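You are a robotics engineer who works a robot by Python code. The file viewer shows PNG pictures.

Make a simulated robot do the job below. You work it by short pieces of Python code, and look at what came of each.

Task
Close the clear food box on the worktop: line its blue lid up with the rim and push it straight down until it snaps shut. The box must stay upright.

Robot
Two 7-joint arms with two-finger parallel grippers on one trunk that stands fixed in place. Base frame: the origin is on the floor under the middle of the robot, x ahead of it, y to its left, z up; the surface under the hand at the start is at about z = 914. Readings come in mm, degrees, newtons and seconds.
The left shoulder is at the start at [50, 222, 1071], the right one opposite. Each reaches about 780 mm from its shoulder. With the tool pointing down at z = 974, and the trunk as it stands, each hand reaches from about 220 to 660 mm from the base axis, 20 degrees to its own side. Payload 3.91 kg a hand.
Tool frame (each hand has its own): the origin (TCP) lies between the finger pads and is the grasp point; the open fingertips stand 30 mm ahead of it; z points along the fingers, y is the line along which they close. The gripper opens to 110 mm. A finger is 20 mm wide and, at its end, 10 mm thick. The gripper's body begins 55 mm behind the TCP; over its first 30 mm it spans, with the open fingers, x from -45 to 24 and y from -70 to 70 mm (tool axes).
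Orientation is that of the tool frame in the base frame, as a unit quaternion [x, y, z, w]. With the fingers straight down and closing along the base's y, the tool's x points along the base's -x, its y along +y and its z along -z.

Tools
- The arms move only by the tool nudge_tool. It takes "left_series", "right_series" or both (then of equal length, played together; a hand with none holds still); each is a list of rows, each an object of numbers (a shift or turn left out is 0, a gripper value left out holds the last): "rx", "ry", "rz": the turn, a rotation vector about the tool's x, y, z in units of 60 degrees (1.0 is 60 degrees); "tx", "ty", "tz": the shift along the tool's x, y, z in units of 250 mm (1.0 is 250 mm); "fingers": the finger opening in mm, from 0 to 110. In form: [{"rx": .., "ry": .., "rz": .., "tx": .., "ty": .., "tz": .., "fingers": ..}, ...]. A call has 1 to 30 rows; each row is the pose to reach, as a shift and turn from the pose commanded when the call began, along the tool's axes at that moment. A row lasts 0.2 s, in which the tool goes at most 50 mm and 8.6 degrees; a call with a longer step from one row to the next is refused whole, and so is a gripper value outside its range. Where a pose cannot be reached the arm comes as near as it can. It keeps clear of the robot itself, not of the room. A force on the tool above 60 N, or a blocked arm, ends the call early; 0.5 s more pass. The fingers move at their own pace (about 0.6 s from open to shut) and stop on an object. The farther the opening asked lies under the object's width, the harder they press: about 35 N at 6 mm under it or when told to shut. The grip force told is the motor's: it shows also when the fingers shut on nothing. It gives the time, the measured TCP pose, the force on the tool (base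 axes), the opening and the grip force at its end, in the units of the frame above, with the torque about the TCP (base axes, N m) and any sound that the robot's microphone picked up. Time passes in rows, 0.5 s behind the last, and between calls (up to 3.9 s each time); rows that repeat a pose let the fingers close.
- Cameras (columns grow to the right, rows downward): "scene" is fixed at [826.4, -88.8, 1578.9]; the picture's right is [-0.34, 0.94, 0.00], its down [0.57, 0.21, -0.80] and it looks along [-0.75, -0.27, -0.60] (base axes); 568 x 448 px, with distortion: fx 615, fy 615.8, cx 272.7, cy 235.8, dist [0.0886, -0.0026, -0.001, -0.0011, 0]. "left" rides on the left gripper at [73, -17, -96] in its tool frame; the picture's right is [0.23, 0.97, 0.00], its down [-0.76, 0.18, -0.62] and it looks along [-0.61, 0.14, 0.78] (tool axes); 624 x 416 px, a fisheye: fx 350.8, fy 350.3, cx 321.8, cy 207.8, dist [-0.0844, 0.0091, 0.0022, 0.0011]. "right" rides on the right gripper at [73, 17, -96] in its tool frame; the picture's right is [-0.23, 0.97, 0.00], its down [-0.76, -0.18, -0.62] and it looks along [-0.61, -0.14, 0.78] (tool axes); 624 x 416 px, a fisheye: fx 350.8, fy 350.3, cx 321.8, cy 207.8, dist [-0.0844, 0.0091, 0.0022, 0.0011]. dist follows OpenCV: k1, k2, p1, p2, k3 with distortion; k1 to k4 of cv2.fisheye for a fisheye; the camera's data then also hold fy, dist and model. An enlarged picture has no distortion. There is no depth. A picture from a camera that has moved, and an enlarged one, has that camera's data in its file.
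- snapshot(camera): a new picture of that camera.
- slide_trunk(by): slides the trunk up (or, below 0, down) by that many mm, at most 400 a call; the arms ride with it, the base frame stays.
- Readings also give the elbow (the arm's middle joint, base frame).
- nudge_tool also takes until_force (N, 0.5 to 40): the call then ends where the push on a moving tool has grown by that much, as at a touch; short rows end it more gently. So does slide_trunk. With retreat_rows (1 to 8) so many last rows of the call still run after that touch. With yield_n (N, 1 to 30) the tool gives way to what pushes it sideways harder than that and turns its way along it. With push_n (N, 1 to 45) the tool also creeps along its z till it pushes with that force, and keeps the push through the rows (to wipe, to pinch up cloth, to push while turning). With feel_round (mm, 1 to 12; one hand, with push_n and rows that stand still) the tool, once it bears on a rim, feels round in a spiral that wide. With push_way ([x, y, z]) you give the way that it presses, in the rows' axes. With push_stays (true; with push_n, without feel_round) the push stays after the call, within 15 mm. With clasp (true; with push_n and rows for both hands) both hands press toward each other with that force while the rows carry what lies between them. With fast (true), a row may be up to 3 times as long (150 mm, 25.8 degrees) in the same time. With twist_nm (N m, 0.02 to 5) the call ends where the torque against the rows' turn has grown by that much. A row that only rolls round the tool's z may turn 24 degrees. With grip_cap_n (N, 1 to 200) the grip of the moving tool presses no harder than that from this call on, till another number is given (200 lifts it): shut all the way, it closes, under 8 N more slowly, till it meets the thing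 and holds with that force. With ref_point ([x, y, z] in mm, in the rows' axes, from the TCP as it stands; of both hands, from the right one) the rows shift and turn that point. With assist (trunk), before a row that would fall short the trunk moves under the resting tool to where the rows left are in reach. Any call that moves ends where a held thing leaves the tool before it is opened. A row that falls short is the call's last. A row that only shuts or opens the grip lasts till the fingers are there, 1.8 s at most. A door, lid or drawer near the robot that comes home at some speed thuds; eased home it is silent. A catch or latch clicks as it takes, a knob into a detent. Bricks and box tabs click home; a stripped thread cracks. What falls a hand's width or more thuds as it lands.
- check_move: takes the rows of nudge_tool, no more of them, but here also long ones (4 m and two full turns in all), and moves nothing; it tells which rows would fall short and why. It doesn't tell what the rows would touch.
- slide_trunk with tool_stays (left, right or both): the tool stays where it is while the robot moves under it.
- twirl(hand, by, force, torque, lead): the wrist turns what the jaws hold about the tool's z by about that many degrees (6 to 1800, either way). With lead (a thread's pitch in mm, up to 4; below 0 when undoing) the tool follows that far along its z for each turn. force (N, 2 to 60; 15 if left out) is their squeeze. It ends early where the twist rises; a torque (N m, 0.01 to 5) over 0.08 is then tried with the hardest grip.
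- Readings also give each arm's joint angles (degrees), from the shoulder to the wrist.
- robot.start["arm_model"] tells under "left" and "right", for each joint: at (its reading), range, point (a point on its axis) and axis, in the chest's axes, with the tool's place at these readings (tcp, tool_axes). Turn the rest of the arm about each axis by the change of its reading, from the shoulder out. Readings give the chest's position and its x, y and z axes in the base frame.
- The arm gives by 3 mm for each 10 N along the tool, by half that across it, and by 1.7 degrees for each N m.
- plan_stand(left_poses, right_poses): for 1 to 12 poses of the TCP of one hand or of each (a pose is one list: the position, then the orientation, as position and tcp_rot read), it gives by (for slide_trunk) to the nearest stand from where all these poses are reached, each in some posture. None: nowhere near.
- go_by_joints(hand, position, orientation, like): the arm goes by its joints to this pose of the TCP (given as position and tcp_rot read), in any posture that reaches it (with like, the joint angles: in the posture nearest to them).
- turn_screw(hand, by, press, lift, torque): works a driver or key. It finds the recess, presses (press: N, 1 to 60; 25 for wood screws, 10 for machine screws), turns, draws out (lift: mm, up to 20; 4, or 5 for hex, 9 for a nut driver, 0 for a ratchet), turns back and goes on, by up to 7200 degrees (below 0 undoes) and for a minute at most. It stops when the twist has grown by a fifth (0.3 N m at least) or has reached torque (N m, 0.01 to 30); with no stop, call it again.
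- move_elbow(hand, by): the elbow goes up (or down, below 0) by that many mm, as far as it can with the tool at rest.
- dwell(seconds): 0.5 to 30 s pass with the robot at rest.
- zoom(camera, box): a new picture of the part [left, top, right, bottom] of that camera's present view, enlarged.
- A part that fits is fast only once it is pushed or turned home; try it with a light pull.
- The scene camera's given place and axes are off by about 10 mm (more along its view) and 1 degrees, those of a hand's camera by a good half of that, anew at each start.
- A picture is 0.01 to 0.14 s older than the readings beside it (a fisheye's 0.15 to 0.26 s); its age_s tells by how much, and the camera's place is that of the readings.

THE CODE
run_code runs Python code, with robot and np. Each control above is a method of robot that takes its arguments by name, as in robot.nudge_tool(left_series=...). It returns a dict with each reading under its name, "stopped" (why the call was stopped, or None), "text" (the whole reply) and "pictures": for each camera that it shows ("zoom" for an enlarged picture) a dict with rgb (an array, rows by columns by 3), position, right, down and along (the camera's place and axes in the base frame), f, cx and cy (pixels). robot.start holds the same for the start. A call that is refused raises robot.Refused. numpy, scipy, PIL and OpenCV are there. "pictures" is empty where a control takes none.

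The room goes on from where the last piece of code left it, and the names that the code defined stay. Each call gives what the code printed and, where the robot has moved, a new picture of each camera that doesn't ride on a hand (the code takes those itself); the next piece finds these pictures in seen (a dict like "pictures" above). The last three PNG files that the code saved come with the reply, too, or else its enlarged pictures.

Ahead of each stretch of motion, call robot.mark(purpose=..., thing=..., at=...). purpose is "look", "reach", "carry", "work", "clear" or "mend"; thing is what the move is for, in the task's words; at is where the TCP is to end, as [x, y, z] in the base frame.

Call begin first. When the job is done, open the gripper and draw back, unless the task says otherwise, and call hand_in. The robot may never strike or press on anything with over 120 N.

Request:
begin()

```text
The code runs in /workdir/runs/start0.
t: 0.0
left_position: [336.2, -58.8, 1259.5]
left_tcp_rot: [0.0, 1.0, -0.001, 0.0]
left_wrist_force: [-0.4, 0.2, 0.5]
left_torque: [-0.04, 0.0, 0.0]
left_width: 110.0
left_grip_force: 0.1
left_joint angles: [146.0, -7.4, -96.8, 47.7, -36.8, 115.2, -115.7]
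left_elbow: [213.7, 166.0, 1308.6]
right_position: [347.8, -373.0, 1254.5]
right_tcp_rot: [0.0, 1.0, 0.001, 0.0]
right_wrist_force: [-0.8, 0.8, -0.8]
right_torque: [0.01, -0.02, 0.02]
right_width: 110.0
right_grip_force: 0.1
right_joint angles: [-6.3, 142.1, 26.7, 70.8, -41.0, 115.2, -171.5]
right_elbow: [97.9, -397.9, 1308.5]
trunk travel left (down, up): [-313.0, 169.0]
chest position: [-0.4, 0.5, 1071.9]
chest axes: [[1.0, 0.0, 0.0], [0.0, 1.0, 0.0], [0.0, 0.0, 1.0]]
at 0 s; pictures: scene
```

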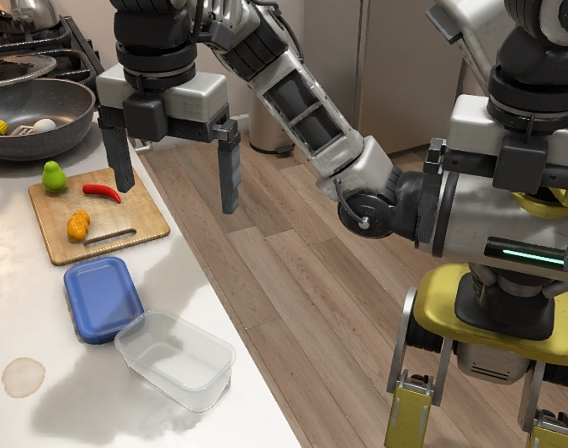

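```python
from PIL import Image
import cv2
print({k:(v if k not in('pictures',) else list(v)) for k,v in robot.start.items()})
S=robot.start['pictures']['scene']
print({k:v for k,v in S.items() if k!='rgb'})
z1=robot.zoom(camera='scene',box=[40,235,260,425])['pictures']['zoom']
print({k:v for k,v in z1.items() if k!='rgb'}, z1['rgb'].shape)
Image.fromarray(z1['rgb']).save('z1.png')
L0=robot.snapshot(camera='left')['pictures']['left']; R0=robot.snapshot(camera='right')['pictures']['right']
print({k:v for k,v in L0.items() if k!='rgb'})
print({k:v for k,v in R0.items() if k!='rgb'})
Image.fromarray(L0['rgb']).save('L0.png');Image.fromarray(R0['rgb']).save('R0.png')
```

```text
{'stopped': None, 'text': 't: 0.0\nleft_position: [336.2, -58.8, 1259.5]\nleft_tcp_rot: [0.0, 1.0, -0.001, 0.0]\nleft_wrist_force: [-0.4, 0.2, 0.5]\nleft_torque: [-0.04, 0.0, 0.0]\nleft_width: 110.0\nleft_grip_force: 0.1\nleft_joint angles: [146.0, -7.4, -96.8, 47.7, -36.8, 115.2, -115.7]\nleft_elbow: [213.7, 166.0, 1308.6]\nright_position: [347.8, -373.0, 1254.5]\nright_tcp_rot: [0.0, 1.0, 0.001, 0.0]\nright_wrist_force: [-0.8, 0.8, -0.8]\nright_torque: [0.01, -0.02, 0.02]\nright_width: 110.0\nright_grip_force: 0.1\nright_joint angles: [-6.3, 142.1, 26.7, 70.8, -41.0, 115.2, -171.5]\nright_elbow: [97.9, -397.9, 1308.5]\ntrunk travel left (down, up): [-313.0, 169.0]\nchest position: [-0.4, 0.5, 1071.9]\nchest axes: [[1.0, 0.0, 0.0], [0.0, 1.0, 0.0], [0.0, 0.0, 1.0]]', 't': 0.0, 'left_position': [336.2, -58.8, 1259.5], 'left_tcp_rot': [0.0, 1.0, -0.001, 0.0], 'left_wrist_force': [-0.4, 0.2, 0.5], 'left_torque': [-0.04, 0.0, 0.0], 'left_width': 110.0, 'left_grip_force': 0.1, 'left_joint angles': [146.0, -7.4, -96.8, 47.7, -36.8, 115.2, -115.7], 'left_elbow': [213.7, 166.0, 1308.6], 'right_position': [347.8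, -373.0, 1254.5], 'right_tcp_rot': [0.0, 1.0, 0.001, 0.0], 'right_wrist_force': [-0.8, 0.8, -0.8], 'right_torque': [0.01, -0.02, 0.02], 'right_width': 110.0, 'right_grip_force': 0.1, 'right_joint angles': [-6.3, 142.1, 26.7, 70.8, -41.0, 115.2, -171.5], 'right_elbow': [97.9, -397.9, 1308.5], 'trunk travel left (down, up)': [-313.0, 169.0], 'chest position': [-0.4, 0.5, 1071.9], 'chest axes': [[1.0, 0.0, 0.0], [0.0, 1.0, 0.0], [0.0, 0.0, 1.0]], 'pictures': ['scene', 'right', 'left'], 'arm_model': {'left': {'at': [146.04, -7.38, -96.8, 47.71, -36.79, 115.16, -115.66], 'range': [[-66.0, 170.0], [-23.0, 147.0], [-147.0, 147.0], [2.0, 144.0], [-164.0, 164.0], [-115.0, 115.0], [-172.0, 172.0]], 'point': [[50.0, 157.8, 0.0], [50.0, 222.2, 0.0], [99.5, 210.8, 73.4], [215.4, 164.3, 241.4], [259.4, 100.5, 295.1], [336.3, -59.1, 378.6], [336.3, -59.1, 323.6]], 'axis': [[0.0, -1.0, 0.0], [-0.8294, 0.0, 0.5586], [-0.5539, 0.1285, -0.8226], [0.8321, 0.1175, -0.542], [-0.3927, 0.815, -0.4262], [0.9009, 0.4339, -0.0004], [-0.0002, 0.0012, 1.0]], 'slides': [False, False, False, False, False, False, False], 'tcp': [336.4, -59.3, 188.6], 'tool_axes': [[-1.0, -0.001, -0.0002], [-0.001, 1.0, -0.0012], [0.0002, -0.0012, -1.0]]}, 'right': {'at': [-6.25, 142.13, 26.74, 70.83, -40.95, 115.16, -171.5], 'range': [[-66.0, 170.0], [-23.0, 147.0], [-147.0, 147.0], [2.0, 144.0], [-164.0, 164.0], [-115.0, 115.0], [-172.0, 172.0]], 'point': [[50.0, -157.8, 0.0], [50.0, -222.2, 0.0], [57.7, -277.0, 70.1], [93.9, -397.8, 237.1], [172.0, -399.4, 289.9], [347.4, -373.2, 373.2], [347.3, -373.1, 318.2]], 'axis': [[0.0, -1.0, 0.0], [-0.9941, 0.0, 0.1089], [0.086, -0.6139, 0.7847], [-0.3875, 0.705, 0.594], [0.8952, 0.1339, 0.4251], [-0.1484, 0.9889, 0.0009], [-0.0002, 0.0009, -1.0]], 'slides': [False, False, False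, False, False, False, False], 'tcp': [347.3, -373.0, 183.2], 'tool_axes': [[-1.0, -0.0005, 0.0002], [-0.0005, 1.0, 0.0009], [-0.0002, 0.0009, -1.0]]}}}
{'position': array([ 826.4,  -88.8, 1578.9]), 'right': array([-0.3407,  0.9402,  0.    ]), 'down': array([ 0.5687,  0.2061, -0.7964]), 'along': array([-0.7487, -0.2713, -0.6048]), 'f': 615.0, 'cx': 272.7, 'cy': 235.8, 'fy': 615.8, 'dist': array([ 0.0886, -0.0026, -0.001 , -0.0011,  0.    ]), 'model': 'radial', 'age_s': 0.04}
{'position': array([ 826.4,  -88.8, 1578.9]), 'right': array([-0.3407,  0.9402,  0.    ]), 'down': array([ 0.5687,  0.2061, -0.7964]), 'along': array([-0.7487, -0.2713, -0.6048]), 'f': 1458.3, 'cx': 570.9, 'cy': 1.9, 'age_s': 0.04} (447, 568, 3)
{'position': array([ 264.5,  -77.6, 1356.7]), 'right': array([-0.229 ,  0.9734, -0.002 ]), 'down': array([0.7613, 0.1803, 0.6227]), 'along': array([ 0.6066,  0.1411, -0.7824]), 'f': 350.8, 'cx': 321.8, 'cy': 207.8, 'fy': 350.3, 'dist': array([-0.0844,  0.0091,  0.0022,  0.0011]), 'model': 'fisheye', 'age_s': 0.216}
{'position': array([ 273.9, -355.5, 1350. ]), 'right': array([2.269e-01, 9.740e-01, 5.000e-04]), 'down': array([ 0.7616, -0.1777,  0.6232]), 'along': array([ 0.607 , -0.141 , -0.7821]), 'f': 350.8, 'cx': 321.8, 'cy': 207.8, 'fy': 350.3, 'dist': array([-0.0844,  0.0091,  0.0022,  0.0011]), 'model': 'fisheye', 'age_s': 0.223}
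at 0 s; pictures: z1.png, L0.png, R0.png
```

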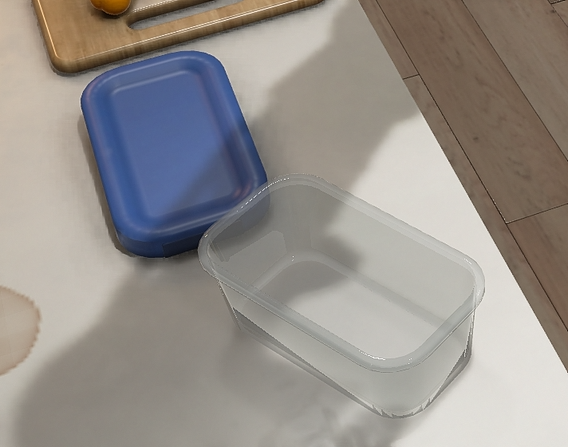

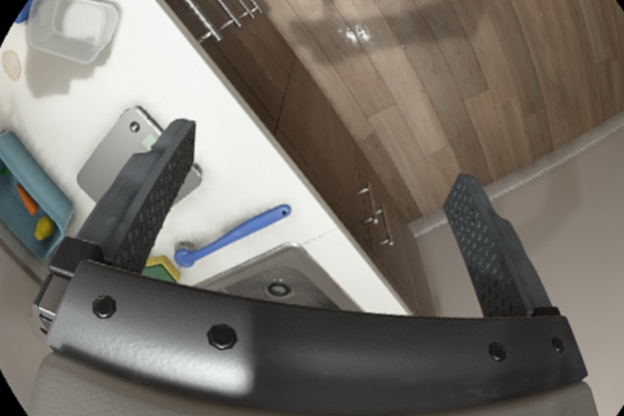

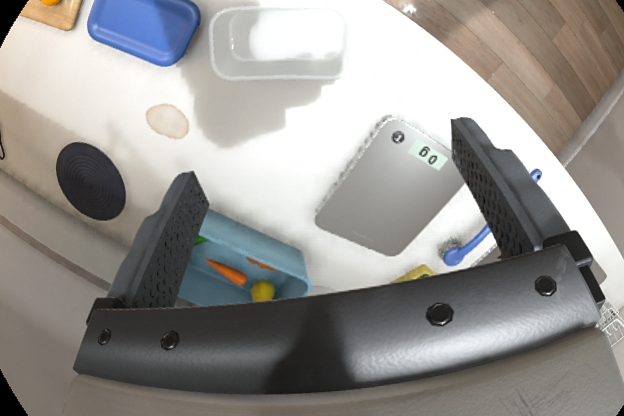

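```python
from scipy.spatial.transform import Rotation as Rot
def ray(P,u,v):
    K=np.array([[P['f'],0,P['cx']],[0,P.get('fy',P['f']),P['cy']],[0,0,1.]])
    pt=np.array([[[u,v]]],float)
    m=P.get('model')
    if m=='fisheye': x,y=cv2.fisheye.undistortPoints(pt,K,np.array(P['dist'],float))[0,0]
    elif m=='radial': x,y=cv2.undistortPoints(pt,K,np.array(P['dist'],float))[0,0]
    else: x,y=(u-P['cx'])/P['f'],(v-P['cy'])/P['f']
    d=np.array(P['along'])+x*np.array(P['right'])+y*np.array(P['down'])
    return np.array(P['position'],float),d/np.linalg.norm(d)
def onz(P,u,v,z):
    o,d=ray(P,u,v); return o+d*(z-o[2])/d[2]
def proj(P,X):
    X=np.atleast_2d(X).astype(float)-np.array(P['position'])
    C=np.stack([X@np.array(P['right']),X@np.array(P['down']),X@np.array(P['along'])],1)
    K=np.array([[P['f'],0,P['cx']],[0,P.get('fy',P['f']),P['cy']],[0,0,1.]])
    m=P.get('model')
    if m=='fisheye': return cv2.fisheye.projectPoints(C[None],np.zeros(3),np.zeros(3),K,np.array(P['dist'],float))[0][0]
    if m=='radial': return cv2.projectPoints(C,np.zeros(3),np.zeros(3),K,np.array(P['dist'],float))[0][:,0]
    return np.stack([P['cx']+P['f']*C[:,0]/C[:,2],P['cy']+P['f']*C[:,1]/C[:,2]],1)
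def save(P,name,s=2):
    im=Image.fromarray(P['rgb'] if isinstance(P,dict) else P); im.resize((im.width*s,im.height*s),Image.LANCZOS).save(name)
zl=robot.zoom(camera='scene',box=[45,248,171,348])['pictures']['zoom']
zb=robot.zoom(camera='scene',box=[100,300,252,420])['pictures']['zoom']
zr=robot.zoom(camera='right',box=[195,0,360,110])['pictures']['zoom']
save(zl,'zl.png');save(zb,'zb.png');save(zr,'zr.png')
print(zr['rgb'].shape,{k:v for k,v in zr.items() if k!='rgb'})
for p in [(85,85),(215,50),(268,190),(130,245)]: print(onz(z1,*p,925))
for p in [(360,0),(568,385)]: print(onz(z1,*p,914))
```

```text
(624, 624, 3) {'position': array([ 273.9, -355.5, 1350. ]), 'right': array([2.269e-01, 9.740e-01, 5.000e-04]), 'down': array([ 0.7616, -0.1777,  0.6232]), 'along': array([ 0.607 , -0.141 , -0.7821]), 'f': 1057.3, 'cx': 486.9, 'cy': 864.7, 'age_s': 0.223}
[ 220.18010747 -664.90210743  925.        ]
[ 156.20524832 -600.63039201  925.        ]
[ 267.6421902  -495.45426972  925.        ]
[ 337.99636768 -550.88217138  925.        ]
[  55.33140313 -537.60867127  914.        ]
[ 337.43641715 -267.70389325  914.        ]
at 0 s; pictures: zl.png, zb.png, zr.png
```

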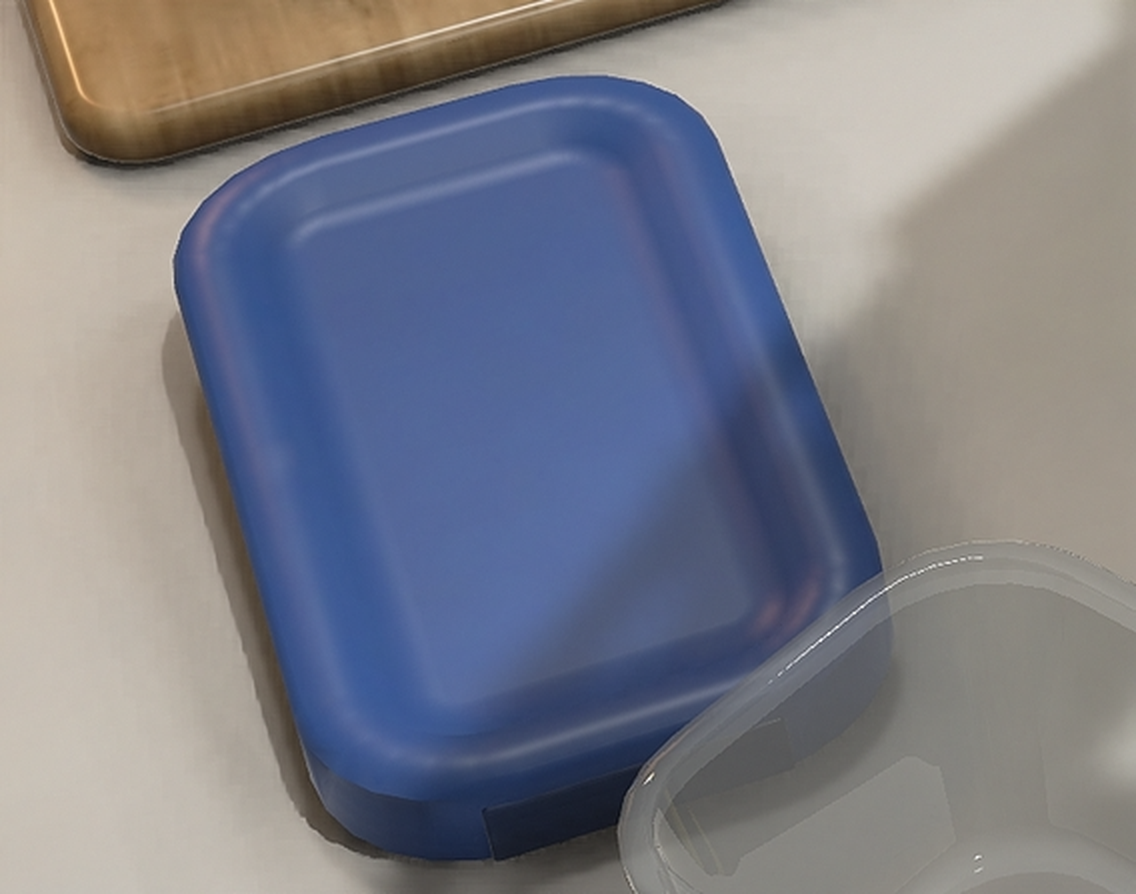

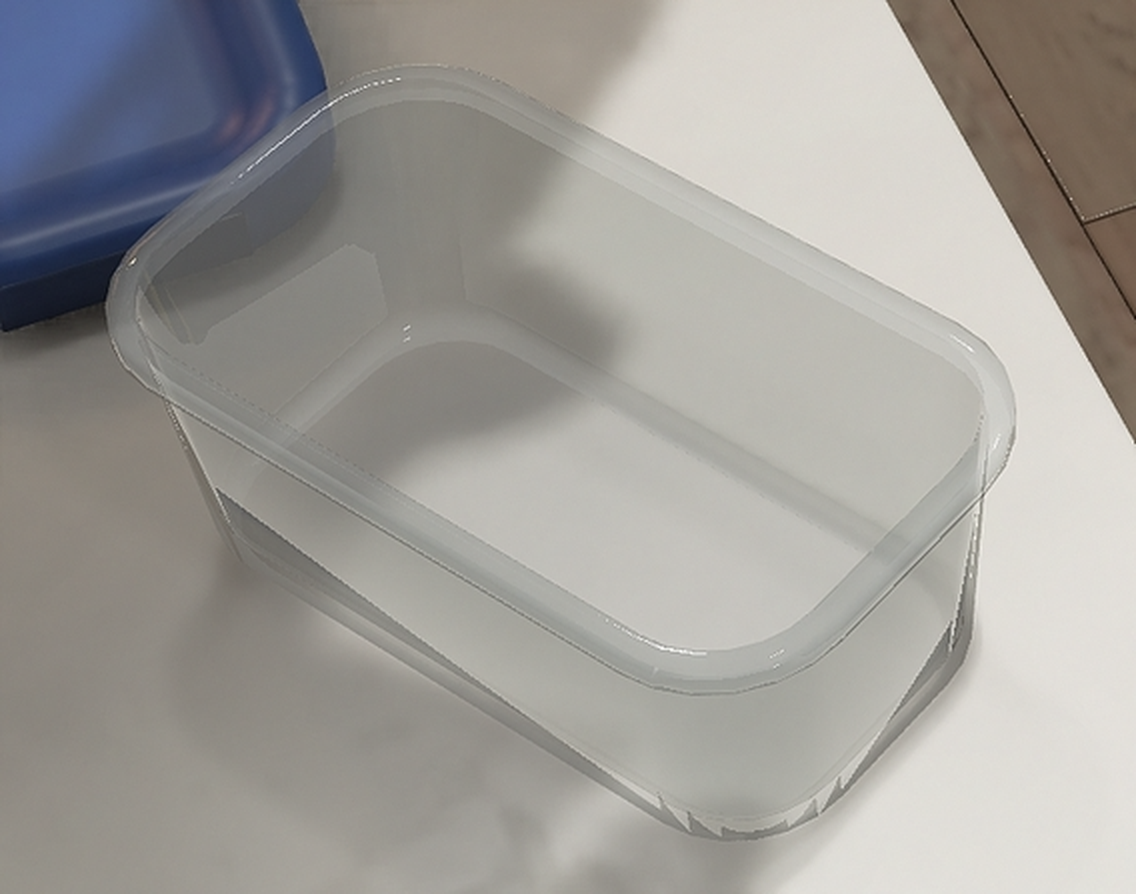

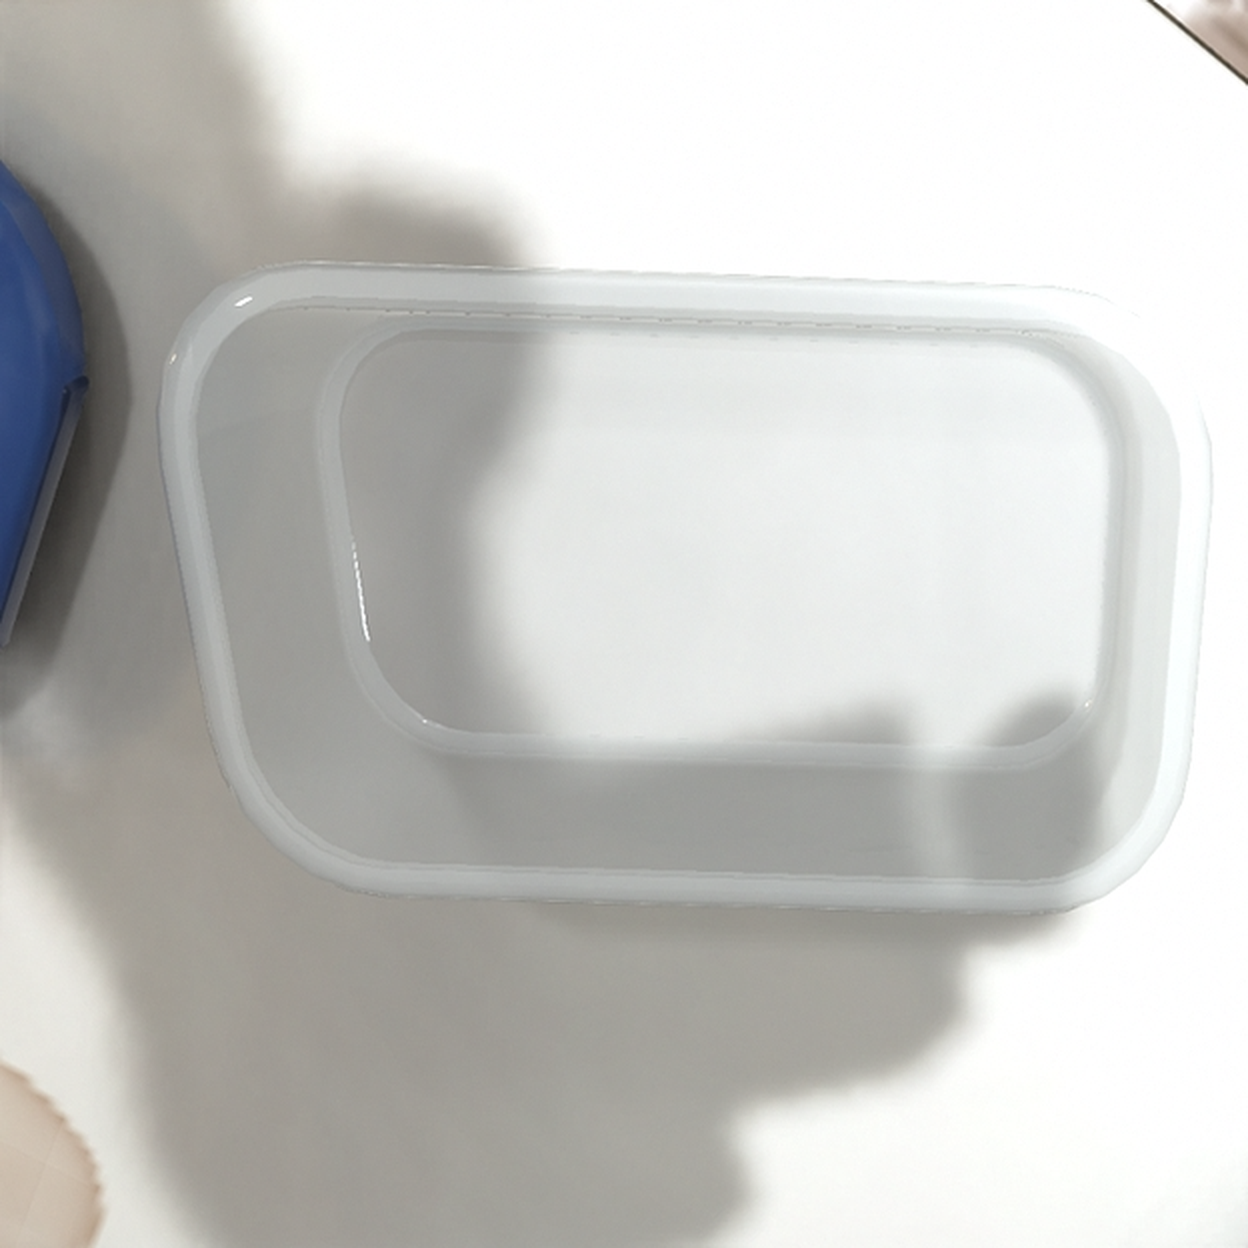

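```python
zrl=robot.zoom(camera='right',box=[80,0,210,75])['pictures']['zoom']
zlb=robot.zoom(camera='left',box=[10,0,130,75])['pictures']['zoom']
save(zrl,'zrl.png');save(zlb,'zlb.png')
```

```text
at 0 s; pictures: zrl.png, zlb.png
```

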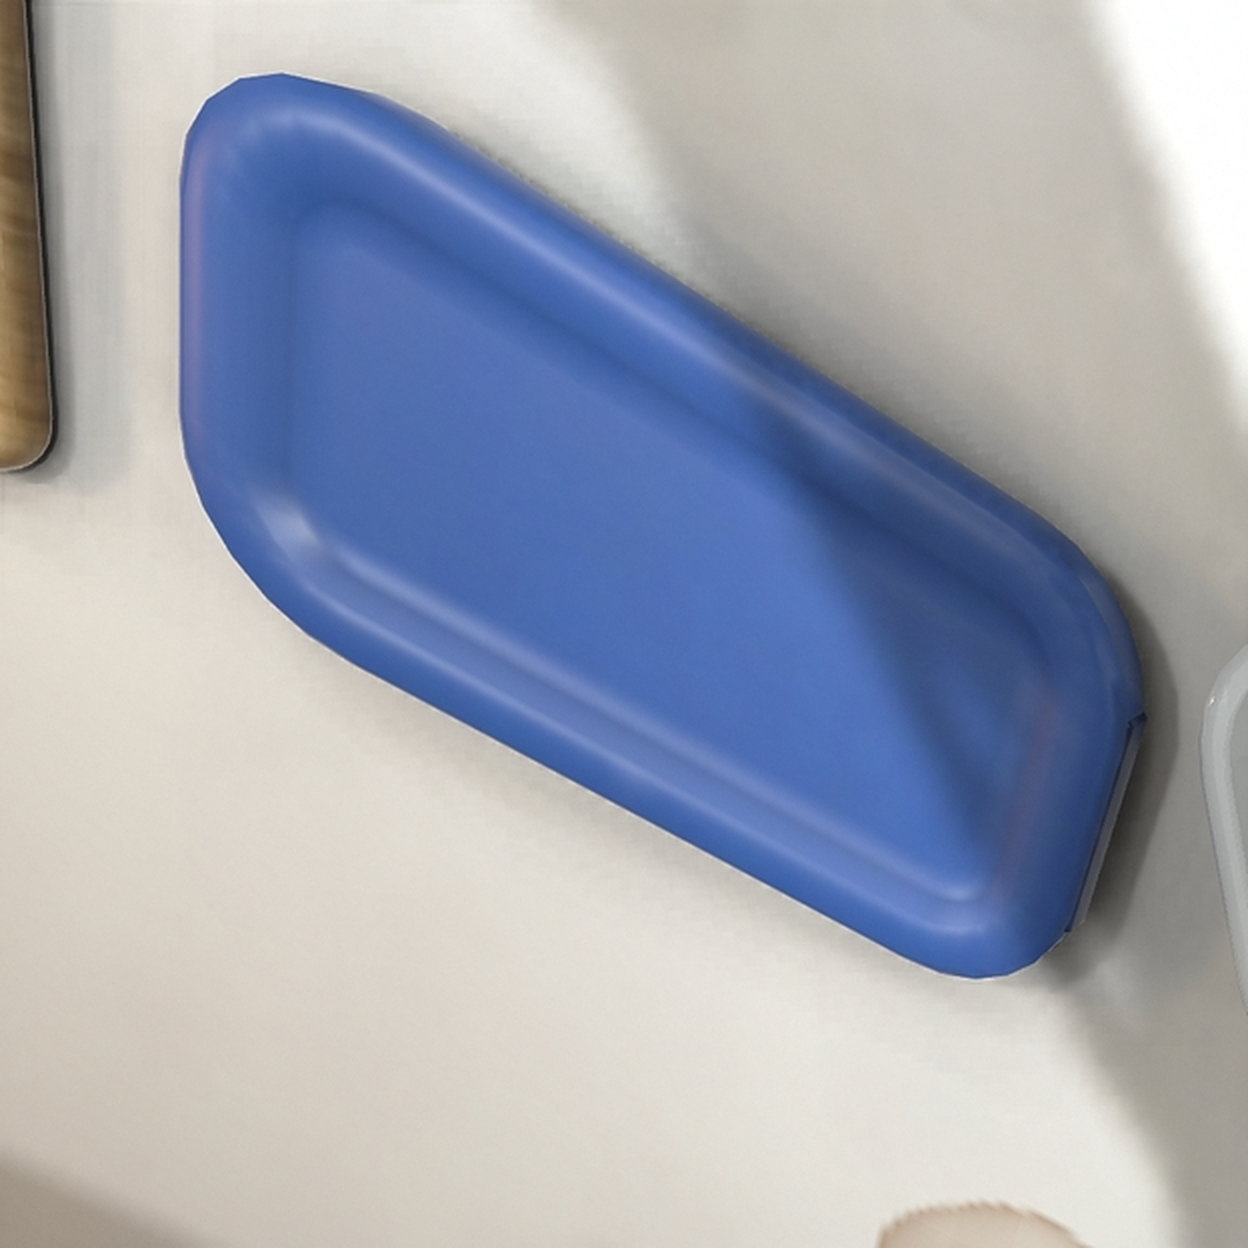

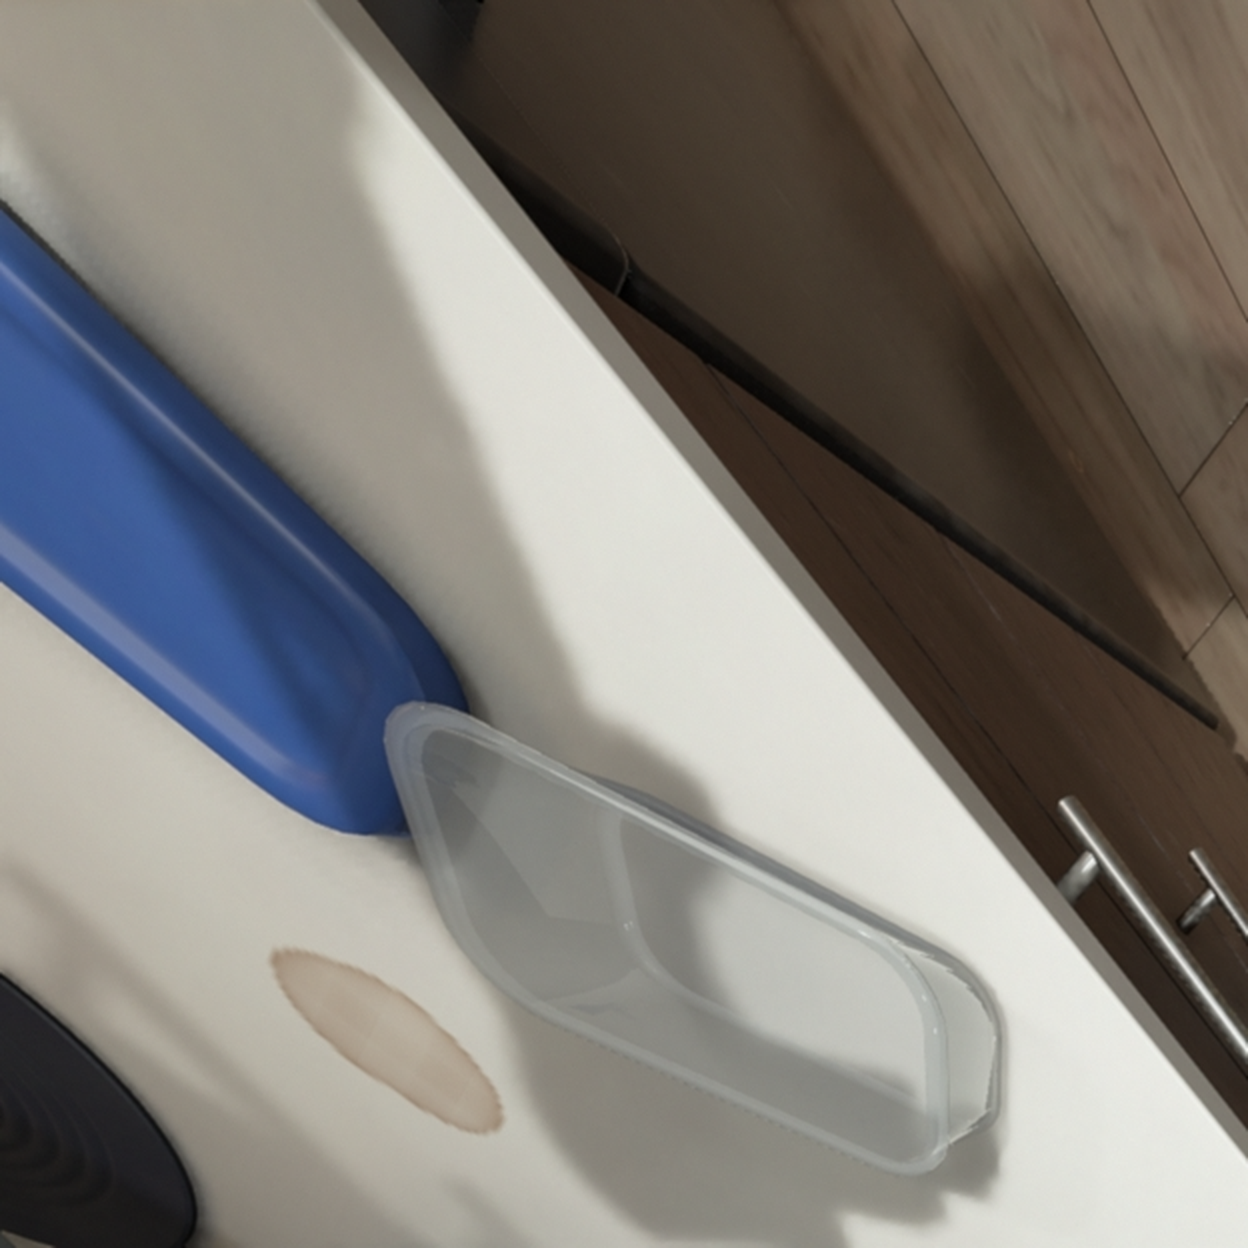

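```python
from scipy.optimize import least_squares
def h(pts): return (np.array(pts,float)+.5)/2-.5
def sdf(XY,cx,cy,yaw,L,W,r):
    c,s=np.cos(np.radians(yaw)),np.sin(np.radians(yaw))
    d=XY-[cx,cy]; q=np.abs(np.stack([d[:,0]*c+d[:,1]*s,-d[:,0]*s+d[:,1]*c],1))-[L/2-r,W/2-r]
    return np.linalg.norm(np.maximum(q,0),axis=1)+np.minimum(q.max(1),0)-r
def rays(P,pts):
    rr=[ray(P,*p) for p in pts]; return rr[0][0],np.array([r[1] for r in rr])
def cut(R,z):
    o,D=R; return (o+D*((z-o[2])/D[:,2])[:,None])[:,:2]
b_s=h([(107,310),(120,264),(163,213),(250,143),(328,89),(380,68),(430,64),(490,78),(600,131),(750,207),(900,286),(975,328),(1008,372),(1016,420),(1002,470),(930,553),(850,634),(790,680),(720,695),(660,688),(600,659),(450,567),(300,475),(165,396),(125,362)])
b_r=h([(160,410),(170,345),(215,288),(300,262),(500,266),(700,272),(900,280),(1060,288),(1211,450),(1205,580),(1190,750),(1165,835),(1075,908),(900,910),(700,905),(500,899),(370,893),(290,860),(230,785),(200,670),(178,550)])
b_l=h([(385,735),(395,710),(425,702),(470,715),(560,762),(410,830),(440,910),(470,968),(530,1015),(650,1068),(780,1123),(890,1170),(925,1172),(946,1145),(946,1050),(935,990)])
Rs,Rr,Rl=rays(zb,b_s),rays(zr,b_r),rays(zlb,b_l)
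for z in (960,970,980):
  for n,R in (('s',Rs),('r',Rr),('l',Rl)):
    f=least_squares(lambda p:sdf(cut(R,z),*p),[340,-400,75,140,90,20]); print(z,n,f.x.round(1),np.std(f.fun).round(2))
f=least_squares(lambda p:np.concatenate([sdf(cut(R,p[6]),*p[:6]) for R in (Rs,Rr,Rl)]),[340,-400,75,140,90,20,970]);print(f.x.round(1),np.std(f.fun))
def bluemask(P):
    a=P['rgb'].astype(float); m=((a[...,2]-a[...,0])/(a.sum(2)+20)>0.085).astype(np.uint8)
    m=cv2.morphologyEx(m,cv2.MORPH_CLOSE,np.ones((3,3),np.uint8))
    cs,_=cv2.findContours(m,cv2.RETR_EXTERNAL,cv2.CHAIN_APPROX_NONE); return max(cs,key=cv2.contourArea)[:,0].astype(float)
c_r=bluemask(zrl)[::8]; c_s=bluemask(zl)[::8]
c_s=c_s[~((c_s[:,0]>240)&(c_s[:,1]>280))]
c_r=c_r[~((c_r[:,0]>525)&(c_r[:,1]>350)&(c_r[:,1]<470))]
Lr,Ls=rays(zrl,c_r),rays(zl,c_s)
def prism(R,p,z0,z1):
    return np.min([sdf(cut(R,z),*p) for z in np.linspace(z0,z1,7)],0)
for H in (10,14,18):
  for n,R in (('s',Ls),('r',Lr)):
    f=least_squares(lambda p:prism(R,p,914,914+H),[245,-578,45,150,95,20]); print(H,n,f.x.round(1),np.std(f.fun).round(2))
```

```text
960 s [ 336.6 -405.4   75.2  166.2   94.2   29.3] 0.58
960 r [ 335.6 -417.2   75.3  167.8   93.8   26.6] 0.15
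960 l [ 337.5 -436.6   78.   172.1   96.     0.5] 2.36
970 s [ 344.5 -400.3   75.2  163.5   92.7   28.8] 0.57
970 r [ 334.  -415.6   75.3  163.5   91.4   25.9] 0.14
970 l [ 336.1 -428.6   78.2  172.    95.7   27.7] 0.86
980 s [ 352.4 -395.2   75.2  160.8   91.2   28.3] 0.56
980 r [ 332.4 -414.    75.3  159.2   89.    25.2] 0.14
980 l [ 334.2 -419.5   78.2  167.6   93.2   27. ] 0.84
[ 338.2 -416.4   75.7  172.1   87.4    0.   968.3] 7.817503467792838
10 s [ 247.9 -578.4   44.1  184.    97.3   31.2] 0.37
10 r [ 239.1 -599.1   46.2  178.3  100.4   31.1] 0.45
14 s [ 249.9 -576.8   44.1  178.7   96.7   31. ] 0.37
14 r [ 239.4 -597.5   46.   175.4   98.6   29.9] 0.33
18 s [ 252.  -575.2   44.2  173.5   96.1   30.8] 0.37
18 r [ 239.6 -596.    45.8  172.4   96.8   28.6] 0.28
at 0 s; pictures: none, as the robot has not moved
```

```python
zf=robot.zoom(camera='scene',box=[90,100,260,234])['pictures']['zoom']
zf1=robot.zoom(camera='right',box=[140,150,240,250])['pictures']['zoom']
zf2=robot.zoom(camera='right',box=[425,95,525,195])['pictures']['zoom']
save(zf,'zf.png');save(zf1,'zf1.png');save(zf2,'zf2.png')
def pose(r,side='right'):
    return np.array(r[side+'_position'],float),Rot.from_quat(r[side+'_tcp_rot']).as_matrix()
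p0,M0=pose(robot.start)
tips=np.array([[x,y,30] for y in(-65,-55,55,65) for x in (-10,10)])
for P in (zf,zf1,zf2): print((proj(P,p0+tips@M0.T)*2+.5).round(0).tolist())
```

```text
[[164.0, 555.0], [229.0, 493.0], [219.0, 566.0], [283.0, 504.0], [851.0, 698.0], [904.0, 630.0], [912.0, 711.0], [963.0, 642.0]]
[[748.0, 721.0], [532.0, 363.0], [950.0, 683.0], [748.0, 317.0], [3439.0, 206.0], [3443.0, -247.0], [3693.0, 157.0], [3721.0, -305.0]]
[[-2072.0, 1289.0], [-2258.0, 981.0], [-1898.0, 1256.0], [-2071.0, 942.0], [245.0, 845.0], [248.0, 456.0], [463.0, 804.0], [487.0, 406.0]]
at 0 s; pictures: zf.png, zf1.png, zf2.png
```

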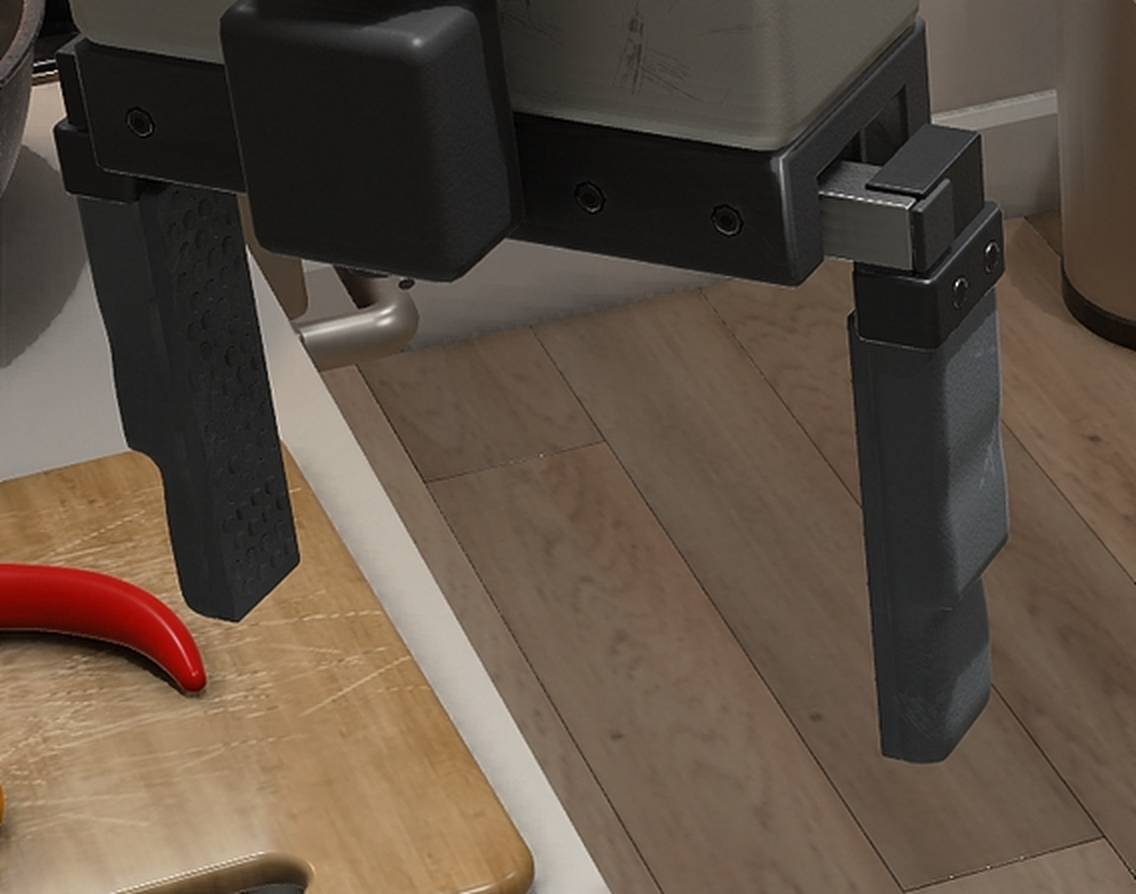

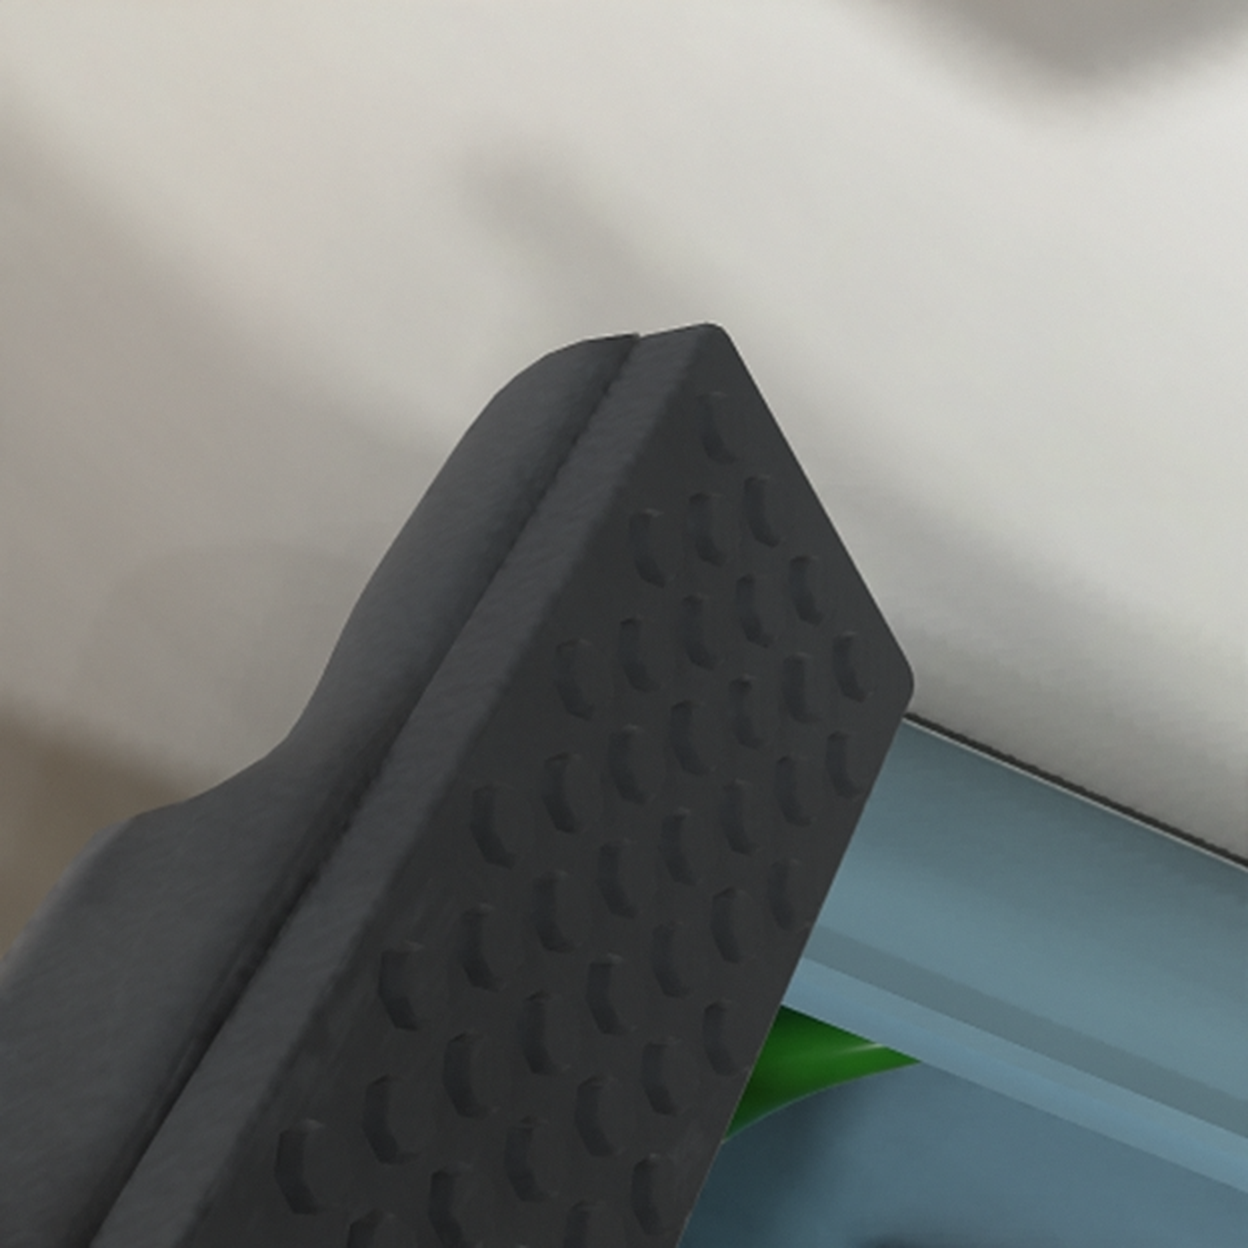

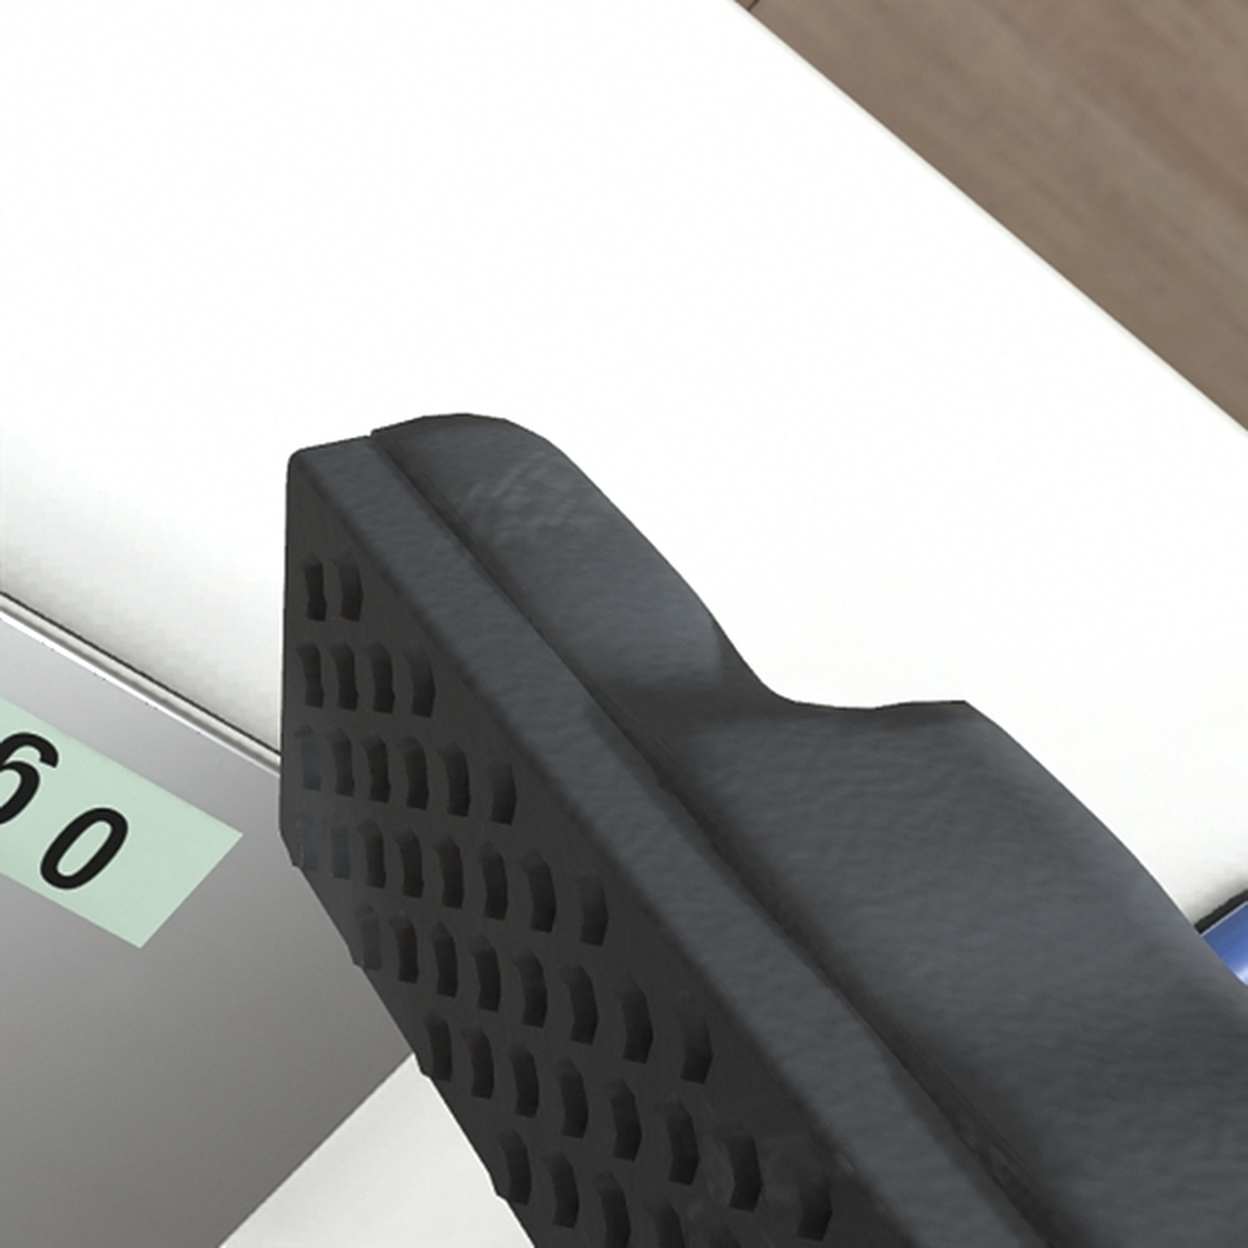

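```python
tiles0=[robot.zoom(camera='right',box=b)['pictures']['zoom'] for b in ([10,0,110,70],[125,85,210,160],[370,105,460,190],[40,130,140,230])]
zst=robot.zoom(camera='scene',box=[0,340,95,415])['pictures']['zoom']
zbd=robot.zoom(camera='scene',box=[20,150,180,276])['pictures']['zoom']
def corr(P,d):
    # d: rotvec(deg) and shift(mm) in the camera's own axes
    A=np.stack([P['right'],P['down'],P['along']],1); B=A@Rot.from_rotvec(np.radians(d[:3])).as_matrix()
    Q=dict(P); Q['position']=np.array(P['position'])+A@d[3:6]; Q['right'],Q['down'],Q['along']=B.T; return Q
def cr(P,R,d):
    A=np.stack([P['right'],P['down'],P['along']],1); W=A@Rot.from_rotvec(np.radians(d[:3])).as_matrix()@np.linalg.inv(A)
    return R[0]+A@d[3:6],R[1]@W.T
def perp(R,X):
    o,D=R; v=X-o; return (v-D*(v*D).sum(1)[:,None]).ravel()
T4=np.array([[-10,-55,30],[10,-55,30],[-10,55,30],[10,55,30.]])
Ft=(zf1['position'],np.vstack([rays(zf1,h([(920,680),(720,318)]))[1],rays(zf2,h([(279,838),(288,451)]))[1]]))
Fs=rays(zf,h([(236,625),(301,563),(882,756)]))
def res(p):
    dr,ds,b,l=p[:6],p[6:12],p[12:19],p[19:26]; zt=p[26]
    return np.concatenate([dr/[.5,.5,.5,3,3,3],ds/[1,1,1,7,7,12],[(zt-914)/1.5],
      perp(cr(zr,Ft,dr),p0+T4@M0.T)/.3,perp(cr(zf,Fs,ds),p0+T4[:3]@M0.T)/.6,
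      sdf(cut(cr(zr,Rr,dr),b[6]),*b[:6])/.5,sdf(cut(cr(zb,Rs,ds),b[6]),*b[:6])/1.,
      prism(cr(zr,Lr,dr),l[:6],zt,zt+l[6])/2,prism(cr(zb,Ls,ds),l[:6],zt,zt+l[6])/2])
f=least_squares(res,np.r_[np.zeros(12),334,-415,75,163,91,26,970,240,-596,45,172,96,29,16,914])
X0=f.x
np.set_printoptions(suppress=True,linewidth=150)
print(X0[:6].round(2),X0[6:12].round(2),X0[12:19].round(1),X0[19:].round(1),sep='\n')
def Mdown(yaw):
    c,s=np.cos(np.radians(yaw)),np.sin(np.radians(yaw)); return np.array([[c,s,0],[s,-c,0],[0,0,-1.]]).T
def q(yaw): return Rot.from_matrix(Mdown(yaw)).as_quat().tolist()
for a in (0,180):
    print(robot.plan_stand(right_poses=[[240,-596,946]+q(45+a),[240,-596,1040]+q(45+a),[334,-415,1040]+q(75+a),[334,-415,985]+q(75+a)])['text'])
def row(pc,Mc,p,M,**k):
    t=Mc.T@(np.array(p)-pc)/250; r=np.degrees(Rot.from_matrix(Mc.T@M).as_rotvec())/60
    return dict(tx=float(t[0]),ty=float(t[1]),tz=float(t[2]),rx=float(r[0]),ry=float(r[1]),rz=float(r[2]),**k)
for yaw in (45,225):
    rows=[row(p0,M0,p0+(np.array([240,-596,1020])-p0)*s,Mdown(180+(yaw-180)*s)) for s in np.linspace(0,1,19)[1:]]
    rows+=[row(p0,M0,[240,-596,946],Mdown(yaw)),row(p0,M0,[240,-596,1030],Mdown(yaw)),row(p0,M0,[334,-415,1030],Mdown(yaw+30)),row(p0,M0,[334,-415,985],Mdown(yaw+30))]
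    print(yaw,robot.check_move(right_series=rows)['text'])
save(tiles0[0],'a.png');save(tiles0[1],'b.png');save(zbd,'c.png')
```

```text
[-0.09  0.14 -0.03 -0.52 -0.5   3.42]
[ -0.39  -1.31   0.39   7.43 -13.65  21.32]
[ 335.4 -414.9   75.4  161.3   90.2   26.1  973.1]
[ 242.9 -593.8   45.5  170.8   95.6   29.2   19.   914.3]
by: 0.0
by: 0.0
45 every row is in reach
225 right hand would fall short: row 2, 3, 4, 5, 6, 7, 8, 9, 10, 11, 12, 13, 14, 15, 16, 17, 18, 19, 20, 21, 22 (row 2: joint 6, 7 at its end (1 is at the shoulder); short by 9.0 mm and 2.0 degrees; another posture of the arm reaches the last pose; with assist the robot looks for a place from which the rows are in reach)
at 0 s; pictures: scene, a.png, b.png, c.png
```

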